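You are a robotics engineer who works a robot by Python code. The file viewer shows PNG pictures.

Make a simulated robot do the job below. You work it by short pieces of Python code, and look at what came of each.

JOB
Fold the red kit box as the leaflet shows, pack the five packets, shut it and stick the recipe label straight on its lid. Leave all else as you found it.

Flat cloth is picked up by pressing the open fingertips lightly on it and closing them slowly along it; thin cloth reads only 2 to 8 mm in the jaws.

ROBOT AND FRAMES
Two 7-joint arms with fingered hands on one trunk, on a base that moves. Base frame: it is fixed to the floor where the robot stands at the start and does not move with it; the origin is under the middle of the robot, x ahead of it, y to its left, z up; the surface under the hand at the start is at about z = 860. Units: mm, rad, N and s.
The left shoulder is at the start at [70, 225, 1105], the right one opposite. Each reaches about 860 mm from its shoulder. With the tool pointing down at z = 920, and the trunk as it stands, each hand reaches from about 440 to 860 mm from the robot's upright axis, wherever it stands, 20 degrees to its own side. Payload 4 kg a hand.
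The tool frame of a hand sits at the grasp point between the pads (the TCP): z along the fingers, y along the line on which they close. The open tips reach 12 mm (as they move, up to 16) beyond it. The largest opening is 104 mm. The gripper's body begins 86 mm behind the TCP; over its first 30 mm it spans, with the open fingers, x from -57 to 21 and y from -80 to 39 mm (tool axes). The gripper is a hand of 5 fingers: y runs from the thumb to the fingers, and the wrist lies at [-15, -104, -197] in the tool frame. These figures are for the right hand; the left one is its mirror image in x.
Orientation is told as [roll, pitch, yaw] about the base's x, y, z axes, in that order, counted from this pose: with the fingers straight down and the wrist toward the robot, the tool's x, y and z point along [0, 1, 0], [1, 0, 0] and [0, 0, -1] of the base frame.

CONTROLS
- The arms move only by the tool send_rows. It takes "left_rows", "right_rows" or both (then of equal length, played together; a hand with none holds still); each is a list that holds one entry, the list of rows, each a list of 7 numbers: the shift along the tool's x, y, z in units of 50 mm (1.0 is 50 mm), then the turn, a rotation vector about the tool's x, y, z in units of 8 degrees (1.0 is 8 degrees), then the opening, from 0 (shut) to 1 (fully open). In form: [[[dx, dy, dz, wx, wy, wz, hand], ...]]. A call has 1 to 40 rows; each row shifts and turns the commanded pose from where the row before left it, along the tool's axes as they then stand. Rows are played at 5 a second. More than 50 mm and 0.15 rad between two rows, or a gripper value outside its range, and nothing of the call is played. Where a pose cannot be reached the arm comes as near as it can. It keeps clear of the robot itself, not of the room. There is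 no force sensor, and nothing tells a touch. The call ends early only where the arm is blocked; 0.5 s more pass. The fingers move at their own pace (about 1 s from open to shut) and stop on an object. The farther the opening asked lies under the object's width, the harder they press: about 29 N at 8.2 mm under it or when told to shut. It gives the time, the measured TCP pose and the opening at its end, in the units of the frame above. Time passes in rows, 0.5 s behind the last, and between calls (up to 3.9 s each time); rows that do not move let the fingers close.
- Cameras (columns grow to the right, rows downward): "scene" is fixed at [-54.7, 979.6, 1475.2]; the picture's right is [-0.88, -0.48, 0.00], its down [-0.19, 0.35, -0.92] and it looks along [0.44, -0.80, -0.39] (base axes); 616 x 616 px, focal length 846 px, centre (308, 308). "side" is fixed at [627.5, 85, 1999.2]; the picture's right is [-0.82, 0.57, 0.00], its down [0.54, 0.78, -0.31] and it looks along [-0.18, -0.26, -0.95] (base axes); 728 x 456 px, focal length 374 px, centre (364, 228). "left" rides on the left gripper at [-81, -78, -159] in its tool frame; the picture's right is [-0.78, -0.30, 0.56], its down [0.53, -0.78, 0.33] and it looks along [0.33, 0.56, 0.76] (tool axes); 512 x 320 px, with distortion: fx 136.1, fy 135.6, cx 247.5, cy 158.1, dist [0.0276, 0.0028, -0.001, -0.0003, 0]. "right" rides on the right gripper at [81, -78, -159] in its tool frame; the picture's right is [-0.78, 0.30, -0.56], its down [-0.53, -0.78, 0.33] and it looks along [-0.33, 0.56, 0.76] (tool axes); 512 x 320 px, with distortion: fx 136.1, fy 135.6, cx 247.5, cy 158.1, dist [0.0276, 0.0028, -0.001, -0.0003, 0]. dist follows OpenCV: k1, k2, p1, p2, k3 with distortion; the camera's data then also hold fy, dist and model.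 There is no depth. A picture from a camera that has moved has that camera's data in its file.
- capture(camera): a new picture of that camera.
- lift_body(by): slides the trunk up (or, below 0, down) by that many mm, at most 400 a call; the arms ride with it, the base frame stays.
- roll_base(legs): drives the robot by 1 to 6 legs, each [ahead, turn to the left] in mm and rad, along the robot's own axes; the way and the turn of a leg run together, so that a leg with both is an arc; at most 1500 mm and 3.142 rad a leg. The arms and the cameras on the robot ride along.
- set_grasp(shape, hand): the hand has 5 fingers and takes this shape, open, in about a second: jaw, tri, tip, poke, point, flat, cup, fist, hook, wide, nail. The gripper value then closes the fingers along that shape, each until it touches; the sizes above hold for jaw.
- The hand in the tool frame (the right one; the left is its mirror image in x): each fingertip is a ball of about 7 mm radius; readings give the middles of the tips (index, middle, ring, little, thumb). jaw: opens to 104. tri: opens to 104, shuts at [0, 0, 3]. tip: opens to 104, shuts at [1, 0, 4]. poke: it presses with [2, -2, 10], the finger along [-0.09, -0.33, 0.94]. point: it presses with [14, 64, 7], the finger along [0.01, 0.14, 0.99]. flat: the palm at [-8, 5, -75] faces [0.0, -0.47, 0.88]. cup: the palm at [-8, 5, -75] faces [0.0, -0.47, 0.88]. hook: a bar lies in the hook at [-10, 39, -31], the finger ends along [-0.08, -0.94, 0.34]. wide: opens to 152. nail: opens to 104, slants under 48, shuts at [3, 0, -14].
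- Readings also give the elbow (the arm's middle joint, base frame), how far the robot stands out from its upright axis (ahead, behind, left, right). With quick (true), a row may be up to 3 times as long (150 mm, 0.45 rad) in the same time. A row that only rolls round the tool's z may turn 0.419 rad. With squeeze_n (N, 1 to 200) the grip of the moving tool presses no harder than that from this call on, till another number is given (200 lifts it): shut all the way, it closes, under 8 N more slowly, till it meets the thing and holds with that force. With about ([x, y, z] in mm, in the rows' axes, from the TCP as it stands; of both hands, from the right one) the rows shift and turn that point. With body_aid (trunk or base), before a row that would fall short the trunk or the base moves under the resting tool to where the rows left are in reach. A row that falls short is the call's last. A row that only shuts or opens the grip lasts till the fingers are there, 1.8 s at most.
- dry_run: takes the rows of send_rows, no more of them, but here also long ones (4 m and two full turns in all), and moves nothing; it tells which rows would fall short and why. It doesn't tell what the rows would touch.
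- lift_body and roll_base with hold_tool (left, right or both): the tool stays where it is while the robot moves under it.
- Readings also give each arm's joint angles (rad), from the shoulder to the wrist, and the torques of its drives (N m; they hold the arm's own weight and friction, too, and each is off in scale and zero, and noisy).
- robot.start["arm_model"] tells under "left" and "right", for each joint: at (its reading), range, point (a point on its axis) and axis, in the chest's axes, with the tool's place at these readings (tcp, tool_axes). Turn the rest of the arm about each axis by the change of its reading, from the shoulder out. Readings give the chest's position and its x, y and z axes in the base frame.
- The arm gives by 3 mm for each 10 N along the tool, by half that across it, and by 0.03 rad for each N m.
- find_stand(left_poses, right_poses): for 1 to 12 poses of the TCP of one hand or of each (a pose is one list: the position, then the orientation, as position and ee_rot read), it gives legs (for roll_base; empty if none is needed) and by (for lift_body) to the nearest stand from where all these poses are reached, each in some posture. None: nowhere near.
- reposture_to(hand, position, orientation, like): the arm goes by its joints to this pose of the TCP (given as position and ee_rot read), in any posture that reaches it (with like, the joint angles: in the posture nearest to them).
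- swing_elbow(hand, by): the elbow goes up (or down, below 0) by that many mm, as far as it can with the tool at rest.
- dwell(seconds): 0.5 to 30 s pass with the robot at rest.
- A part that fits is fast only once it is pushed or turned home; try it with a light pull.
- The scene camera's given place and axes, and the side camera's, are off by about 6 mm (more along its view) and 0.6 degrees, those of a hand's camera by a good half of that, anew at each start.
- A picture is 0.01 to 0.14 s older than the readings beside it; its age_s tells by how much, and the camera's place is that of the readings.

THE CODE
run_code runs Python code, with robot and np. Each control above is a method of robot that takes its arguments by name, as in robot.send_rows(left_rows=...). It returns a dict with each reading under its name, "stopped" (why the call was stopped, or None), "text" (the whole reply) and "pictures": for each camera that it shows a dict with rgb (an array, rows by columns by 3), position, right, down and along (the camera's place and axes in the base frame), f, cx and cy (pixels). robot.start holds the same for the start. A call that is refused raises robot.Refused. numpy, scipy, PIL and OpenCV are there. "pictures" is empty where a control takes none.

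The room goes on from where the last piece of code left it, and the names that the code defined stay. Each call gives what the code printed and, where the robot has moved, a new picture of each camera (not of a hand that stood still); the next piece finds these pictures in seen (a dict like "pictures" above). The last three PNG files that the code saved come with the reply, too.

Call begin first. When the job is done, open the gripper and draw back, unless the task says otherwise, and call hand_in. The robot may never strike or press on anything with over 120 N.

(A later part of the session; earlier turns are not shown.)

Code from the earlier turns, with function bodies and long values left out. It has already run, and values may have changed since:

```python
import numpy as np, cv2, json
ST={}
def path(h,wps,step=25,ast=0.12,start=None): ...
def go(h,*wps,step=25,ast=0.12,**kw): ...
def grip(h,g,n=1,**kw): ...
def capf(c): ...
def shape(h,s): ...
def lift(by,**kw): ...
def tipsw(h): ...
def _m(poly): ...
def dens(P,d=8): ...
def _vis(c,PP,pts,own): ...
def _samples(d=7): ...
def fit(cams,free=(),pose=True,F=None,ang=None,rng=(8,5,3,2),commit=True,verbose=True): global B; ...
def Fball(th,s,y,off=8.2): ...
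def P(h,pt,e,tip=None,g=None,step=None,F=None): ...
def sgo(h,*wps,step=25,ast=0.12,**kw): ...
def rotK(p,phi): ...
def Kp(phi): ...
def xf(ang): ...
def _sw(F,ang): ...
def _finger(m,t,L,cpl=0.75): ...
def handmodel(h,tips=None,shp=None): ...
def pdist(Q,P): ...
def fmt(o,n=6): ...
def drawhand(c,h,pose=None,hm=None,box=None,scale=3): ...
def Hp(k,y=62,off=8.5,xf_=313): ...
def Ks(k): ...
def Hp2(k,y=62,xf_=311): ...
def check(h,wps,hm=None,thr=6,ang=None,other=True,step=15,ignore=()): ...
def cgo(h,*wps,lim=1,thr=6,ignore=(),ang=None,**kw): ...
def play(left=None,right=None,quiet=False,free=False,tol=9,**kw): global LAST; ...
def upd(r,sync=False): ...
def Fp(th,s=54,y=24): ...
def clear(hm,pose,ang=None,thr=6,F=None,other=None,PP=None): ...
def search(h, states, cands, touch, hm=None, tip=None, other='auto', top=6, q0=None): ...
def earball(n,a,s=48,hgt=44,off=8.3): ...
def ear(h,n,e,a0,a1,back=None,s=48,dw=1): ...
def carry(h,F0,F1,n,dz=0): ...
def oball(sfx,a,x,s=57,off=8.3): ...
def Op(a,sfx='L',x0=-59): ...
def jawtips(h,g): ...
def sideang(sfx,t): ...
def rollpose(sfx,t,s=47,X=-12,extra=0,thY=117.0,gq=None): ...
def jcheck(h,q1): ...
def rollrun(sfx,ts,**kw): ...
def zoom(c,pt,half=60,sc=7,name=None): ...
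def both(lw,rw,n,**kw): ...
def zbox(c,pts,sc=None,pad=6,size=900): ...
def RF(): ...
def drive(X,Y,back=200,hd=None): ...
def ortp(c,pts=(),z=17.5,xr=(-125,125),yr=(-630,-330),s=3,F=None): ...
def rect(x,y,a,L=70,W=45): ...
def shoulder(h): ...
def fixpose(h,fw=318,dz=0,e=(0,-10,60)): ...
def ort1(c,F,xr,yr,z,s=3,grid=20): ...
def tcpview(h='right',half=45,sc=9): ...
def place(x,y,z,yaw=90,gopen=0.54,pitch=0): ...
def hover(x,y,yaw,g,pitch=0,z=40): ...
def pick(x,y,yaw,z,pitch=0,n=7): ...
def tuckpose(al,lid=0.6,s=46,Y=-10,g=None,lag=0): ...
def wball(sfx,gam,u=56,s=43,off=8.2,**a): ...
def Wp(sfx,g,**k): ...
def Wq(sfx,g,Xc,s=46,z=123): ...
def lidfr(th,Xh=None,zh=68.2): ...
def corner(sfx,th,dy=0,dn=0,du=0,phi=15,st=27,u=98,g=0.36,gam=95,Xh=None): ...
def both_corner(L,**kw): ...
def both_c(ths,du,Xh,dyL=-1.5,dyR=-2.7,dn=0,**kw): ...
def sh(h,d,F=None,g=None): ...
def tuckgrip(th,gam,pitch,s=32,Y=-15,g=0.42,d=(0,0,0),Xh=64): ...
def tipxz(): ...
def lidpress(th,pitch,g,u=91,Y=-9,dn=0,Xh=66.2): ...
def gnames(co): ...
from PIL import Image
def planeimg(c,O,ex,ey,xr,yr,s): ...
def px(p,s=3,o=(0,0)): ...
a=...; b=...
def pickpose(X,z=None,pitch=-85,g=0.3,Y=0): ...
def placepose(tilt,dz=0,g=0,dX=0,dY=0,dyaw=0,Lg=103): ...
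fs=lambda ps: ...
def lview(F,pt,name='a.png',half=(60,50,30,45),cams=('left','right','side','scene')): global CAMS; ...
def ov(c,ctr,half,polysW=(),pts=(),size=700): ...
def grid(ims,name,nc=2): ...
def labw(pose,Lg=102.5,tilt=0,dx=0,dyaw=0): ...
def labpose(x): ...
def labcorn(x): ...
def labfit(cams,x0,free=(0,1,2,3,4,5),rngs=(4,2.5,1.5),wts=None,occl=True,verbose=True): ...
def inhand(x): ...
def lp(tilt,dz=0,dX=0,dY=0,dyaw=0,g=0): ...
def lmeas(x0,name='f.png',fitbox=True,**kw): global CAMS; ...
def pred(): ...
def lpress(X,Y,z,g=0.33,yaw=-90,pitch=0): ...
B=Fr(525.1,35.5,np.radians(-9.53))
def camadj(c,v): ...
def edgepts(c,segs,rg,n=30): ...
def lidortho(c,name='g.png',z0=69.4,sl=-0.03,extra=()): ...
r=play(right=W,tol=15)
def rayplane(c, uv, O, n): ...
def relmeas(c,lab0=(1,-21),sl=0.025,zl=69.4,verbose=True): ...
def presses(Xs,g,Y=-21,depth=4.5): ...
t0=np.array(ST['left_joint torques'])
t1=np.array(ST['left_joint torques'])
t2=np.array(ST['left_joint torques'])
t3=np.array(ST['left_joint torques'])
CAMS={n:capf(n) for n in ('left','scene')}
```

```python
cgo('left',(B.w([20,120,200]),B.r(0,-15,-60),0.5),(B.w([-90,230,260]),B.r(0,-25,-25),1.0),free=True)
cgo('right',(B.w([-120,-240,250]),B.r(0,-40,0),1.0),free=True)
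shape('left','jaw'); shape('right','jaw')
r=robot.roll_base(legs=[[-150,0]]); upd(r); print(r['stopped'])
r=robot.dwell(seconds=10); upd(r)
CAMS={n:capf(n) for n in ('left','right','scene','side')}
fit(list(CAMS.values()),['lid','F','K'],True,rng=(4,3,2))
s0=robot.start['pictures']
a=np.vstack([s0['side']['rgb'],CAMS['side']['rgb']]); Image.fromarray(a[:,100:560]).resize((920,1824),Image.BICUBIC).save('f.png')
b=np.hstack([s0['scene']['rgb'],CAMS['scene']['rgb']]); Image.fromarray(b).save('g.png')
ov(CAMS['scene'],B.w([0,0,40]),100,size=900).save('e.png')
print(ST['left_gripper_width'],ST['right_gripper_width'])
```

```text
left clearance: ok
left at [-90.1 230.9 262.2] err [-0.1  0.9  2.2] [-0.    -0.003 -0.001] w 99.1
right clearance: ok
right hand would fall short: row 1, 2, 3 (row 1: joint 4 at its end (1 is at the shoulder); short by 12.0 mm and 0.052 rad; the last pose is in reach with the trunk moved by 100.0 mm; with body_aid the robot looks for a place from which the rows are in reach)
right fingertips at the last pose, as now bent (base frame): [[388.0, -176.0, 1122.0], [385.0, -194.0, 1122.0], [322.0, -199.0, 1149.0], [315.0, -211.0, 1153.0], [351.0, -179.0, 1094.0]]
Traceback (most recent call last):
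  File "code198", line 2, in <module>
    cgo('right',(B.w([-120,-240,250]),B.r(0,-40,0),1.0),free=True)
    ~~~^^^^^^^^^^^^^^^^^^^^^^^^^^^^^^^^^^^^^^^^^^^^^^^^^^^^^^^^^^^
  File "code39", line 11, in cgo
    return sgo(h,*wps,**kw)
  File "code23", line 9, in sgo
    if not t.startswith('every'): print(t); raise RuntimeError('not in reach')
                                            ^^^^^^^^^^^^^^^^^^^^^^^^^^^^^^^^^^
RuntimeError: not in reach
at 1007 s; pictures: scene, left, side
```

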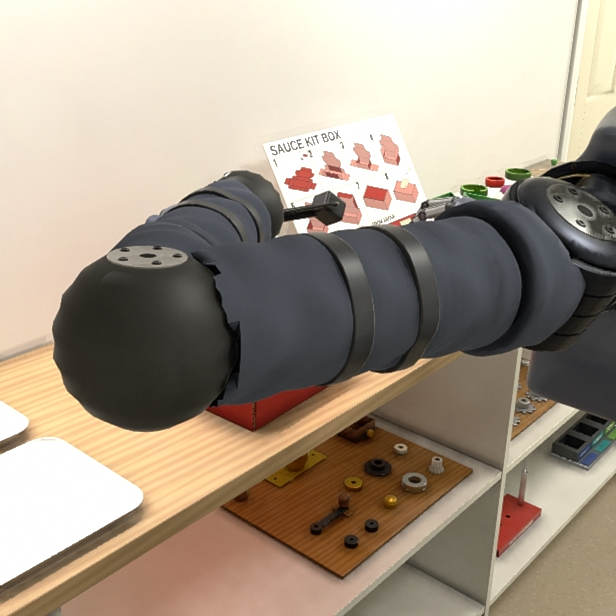

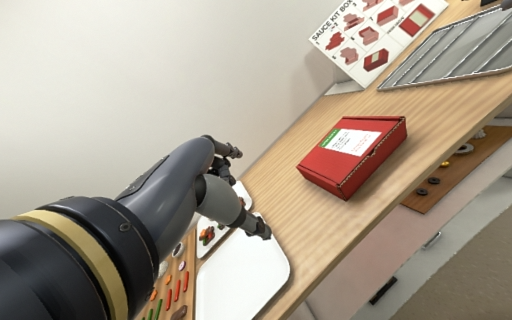

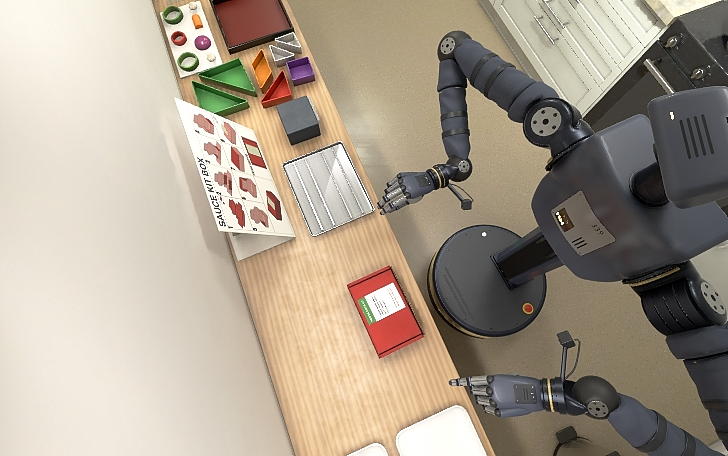

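```python
shape('left','jaw'); shape('right','jaw')
lift(120)
r=robot.roll_base(legs=[[-150,0]]); upd(r); print(r['stopped'])
r=robot.dwell(seconds=10); upd(r)
CAMS={n:capf(n) for n in ('left','right','scene','side')}
fit(list(CAMS.values()),['lid','F','K'],True,rng=(4,3,2))
s0=robot.start['pictures']
a=np.hstack([s0['side']['rgb'][:,130:520],CAMS['side']['rgb'][:,130:520]]); Image.fromarray(a).resize((1560,912),Image.BICUBIC).save('f.png')
b=np.hstack([s0['scene']['rgb'],CAMS['scene']['rgb']]); Image.fromarray(b).save('g.png')
ov(CAMS['scene'],B.w([0,0,40]),100,size=900).save('e.png')
print(ST['left_gripper_width'],ST['right_gripper_width'])
```

```text
None
fit Fr(525.5,34.5,-9.78deg) in T0 [  4.6 -46.3] inl 984 / 1126 {'lid': (np.float64(94.6), 82, 82), 'F': (np.float64(87.0), 191, 196), 'K': (np.float64(89.0), 30, 30)}
103.9 103.1
at 1023 s; pictures: scene, right, left, side, f.png, g.png, e.png
```

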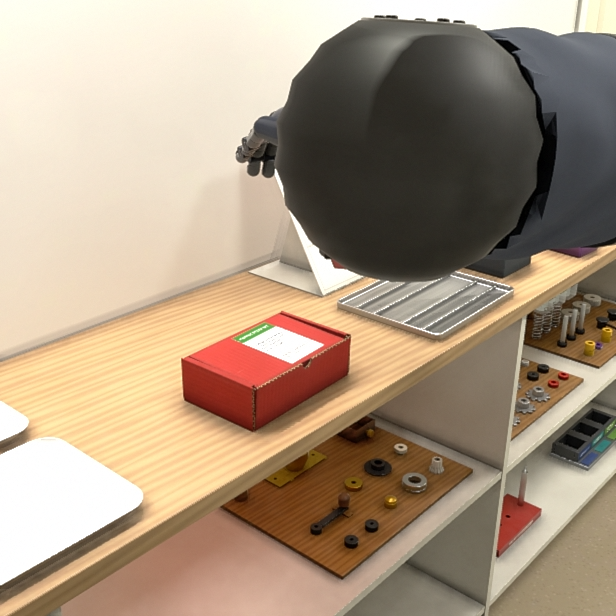

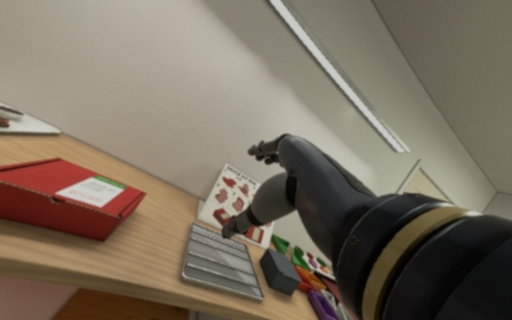

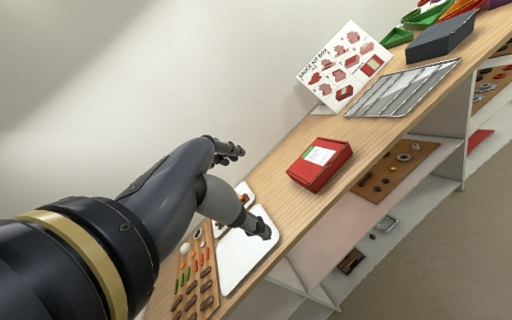

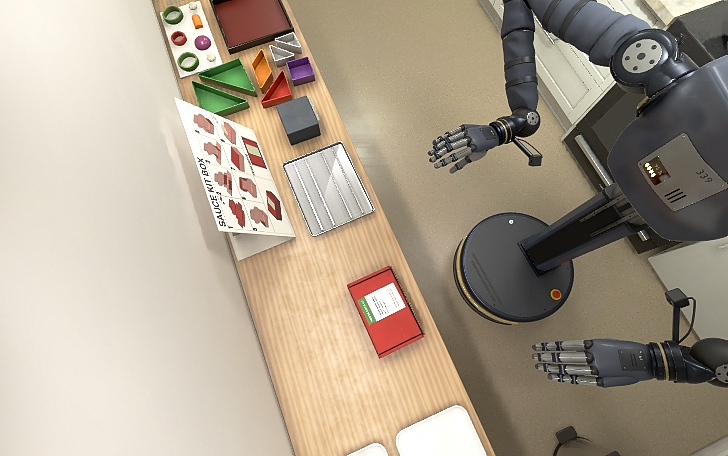

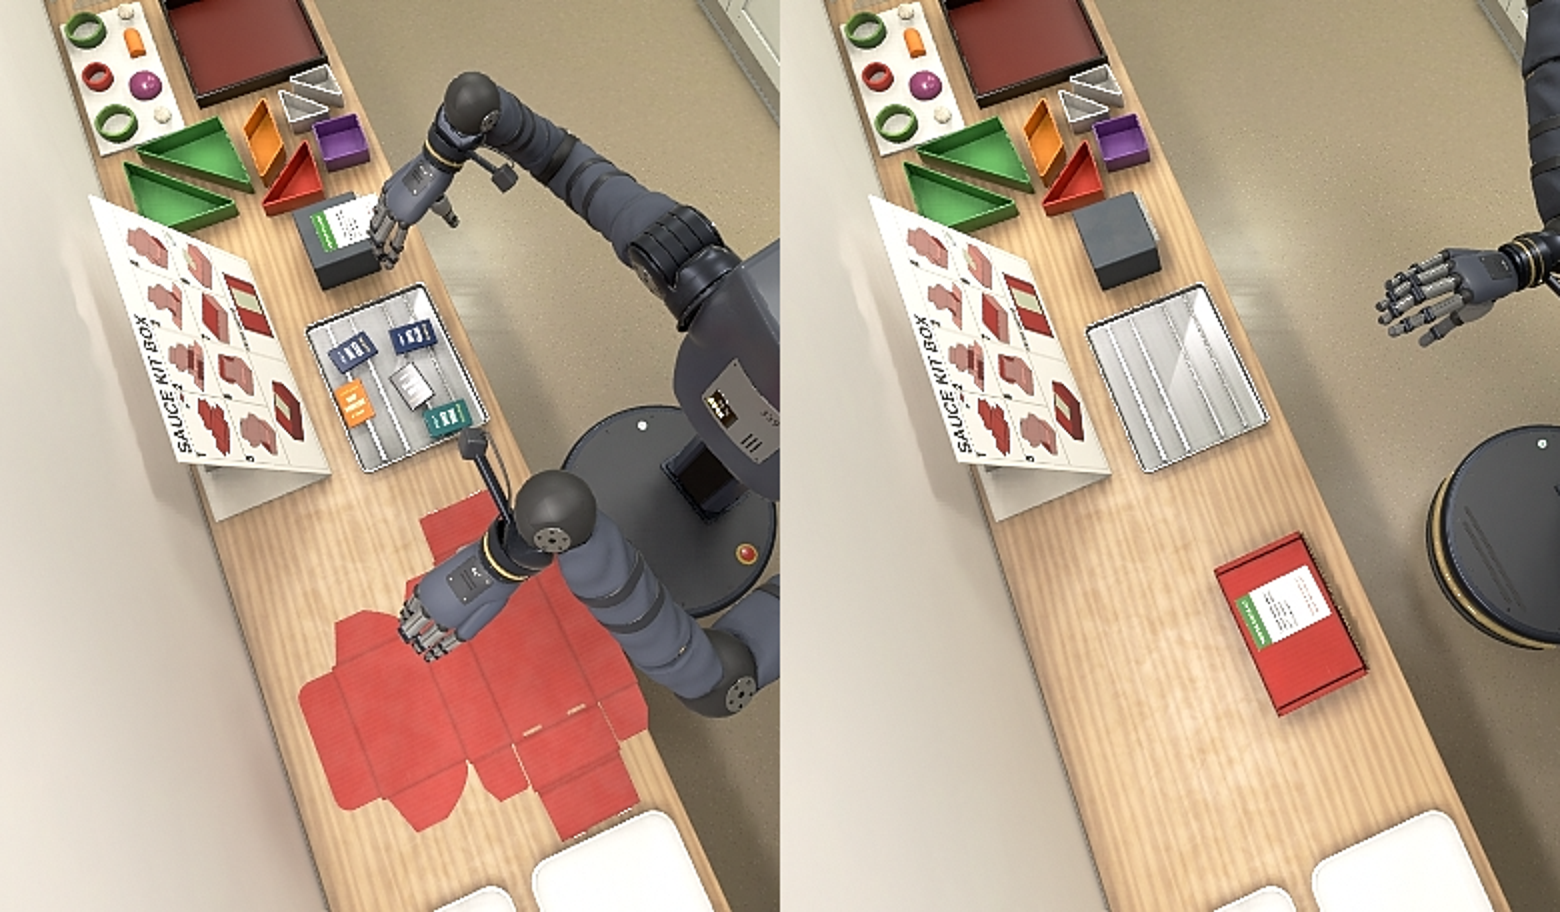

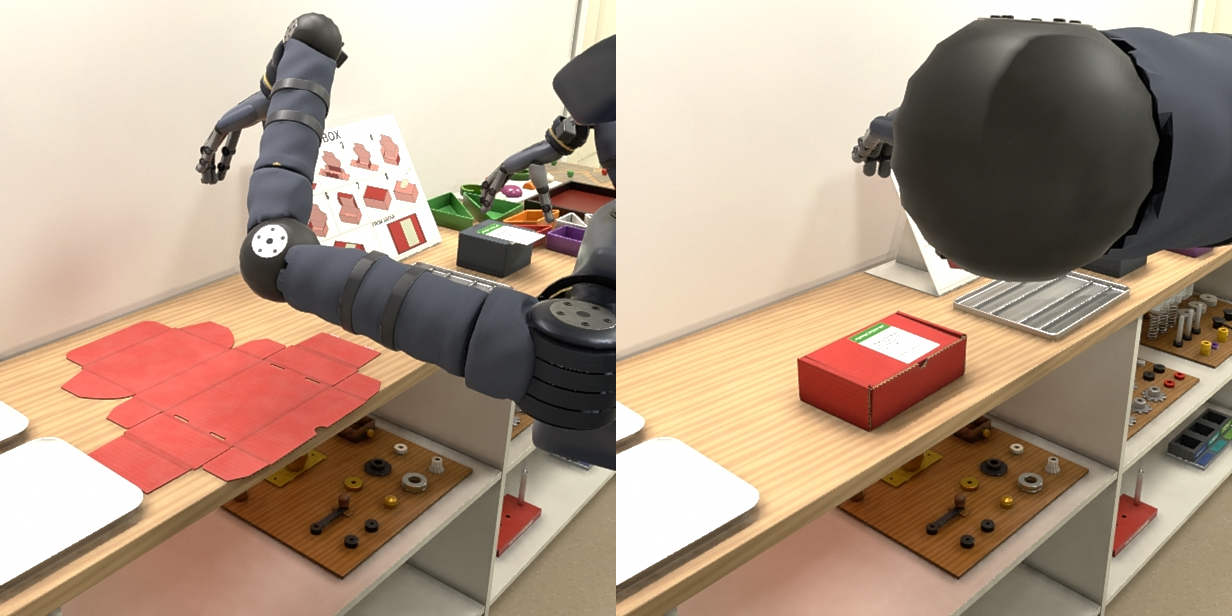

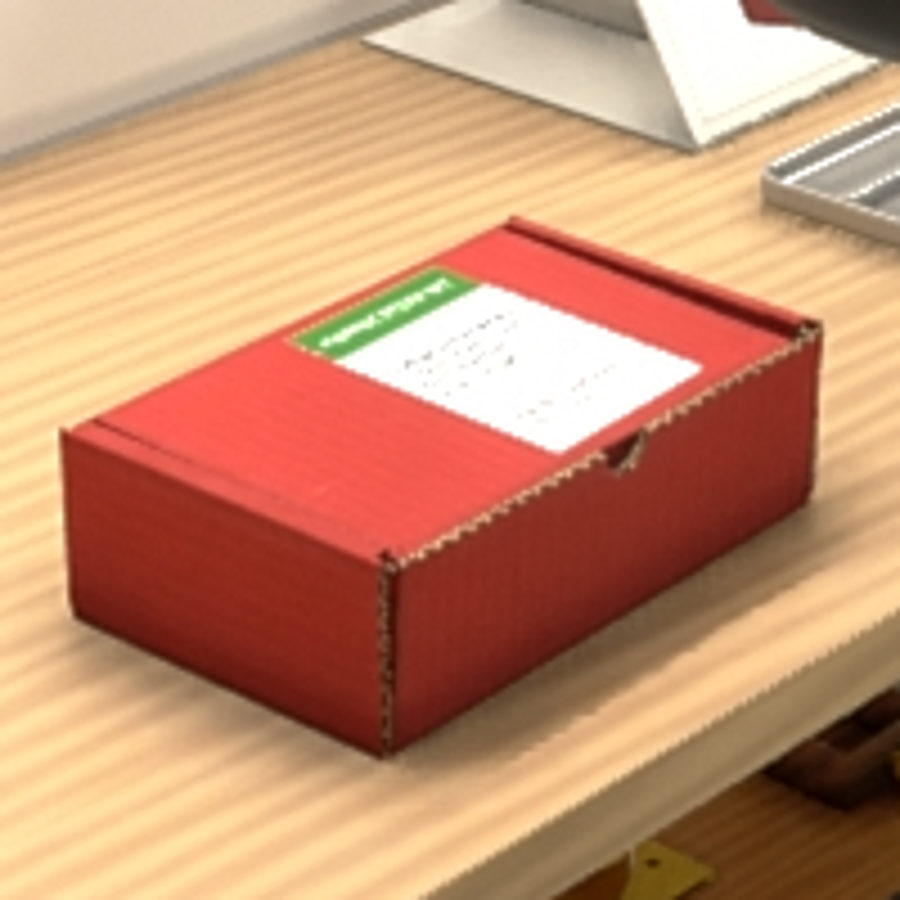

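Request:
hand_in()

```text
Handed in.
```

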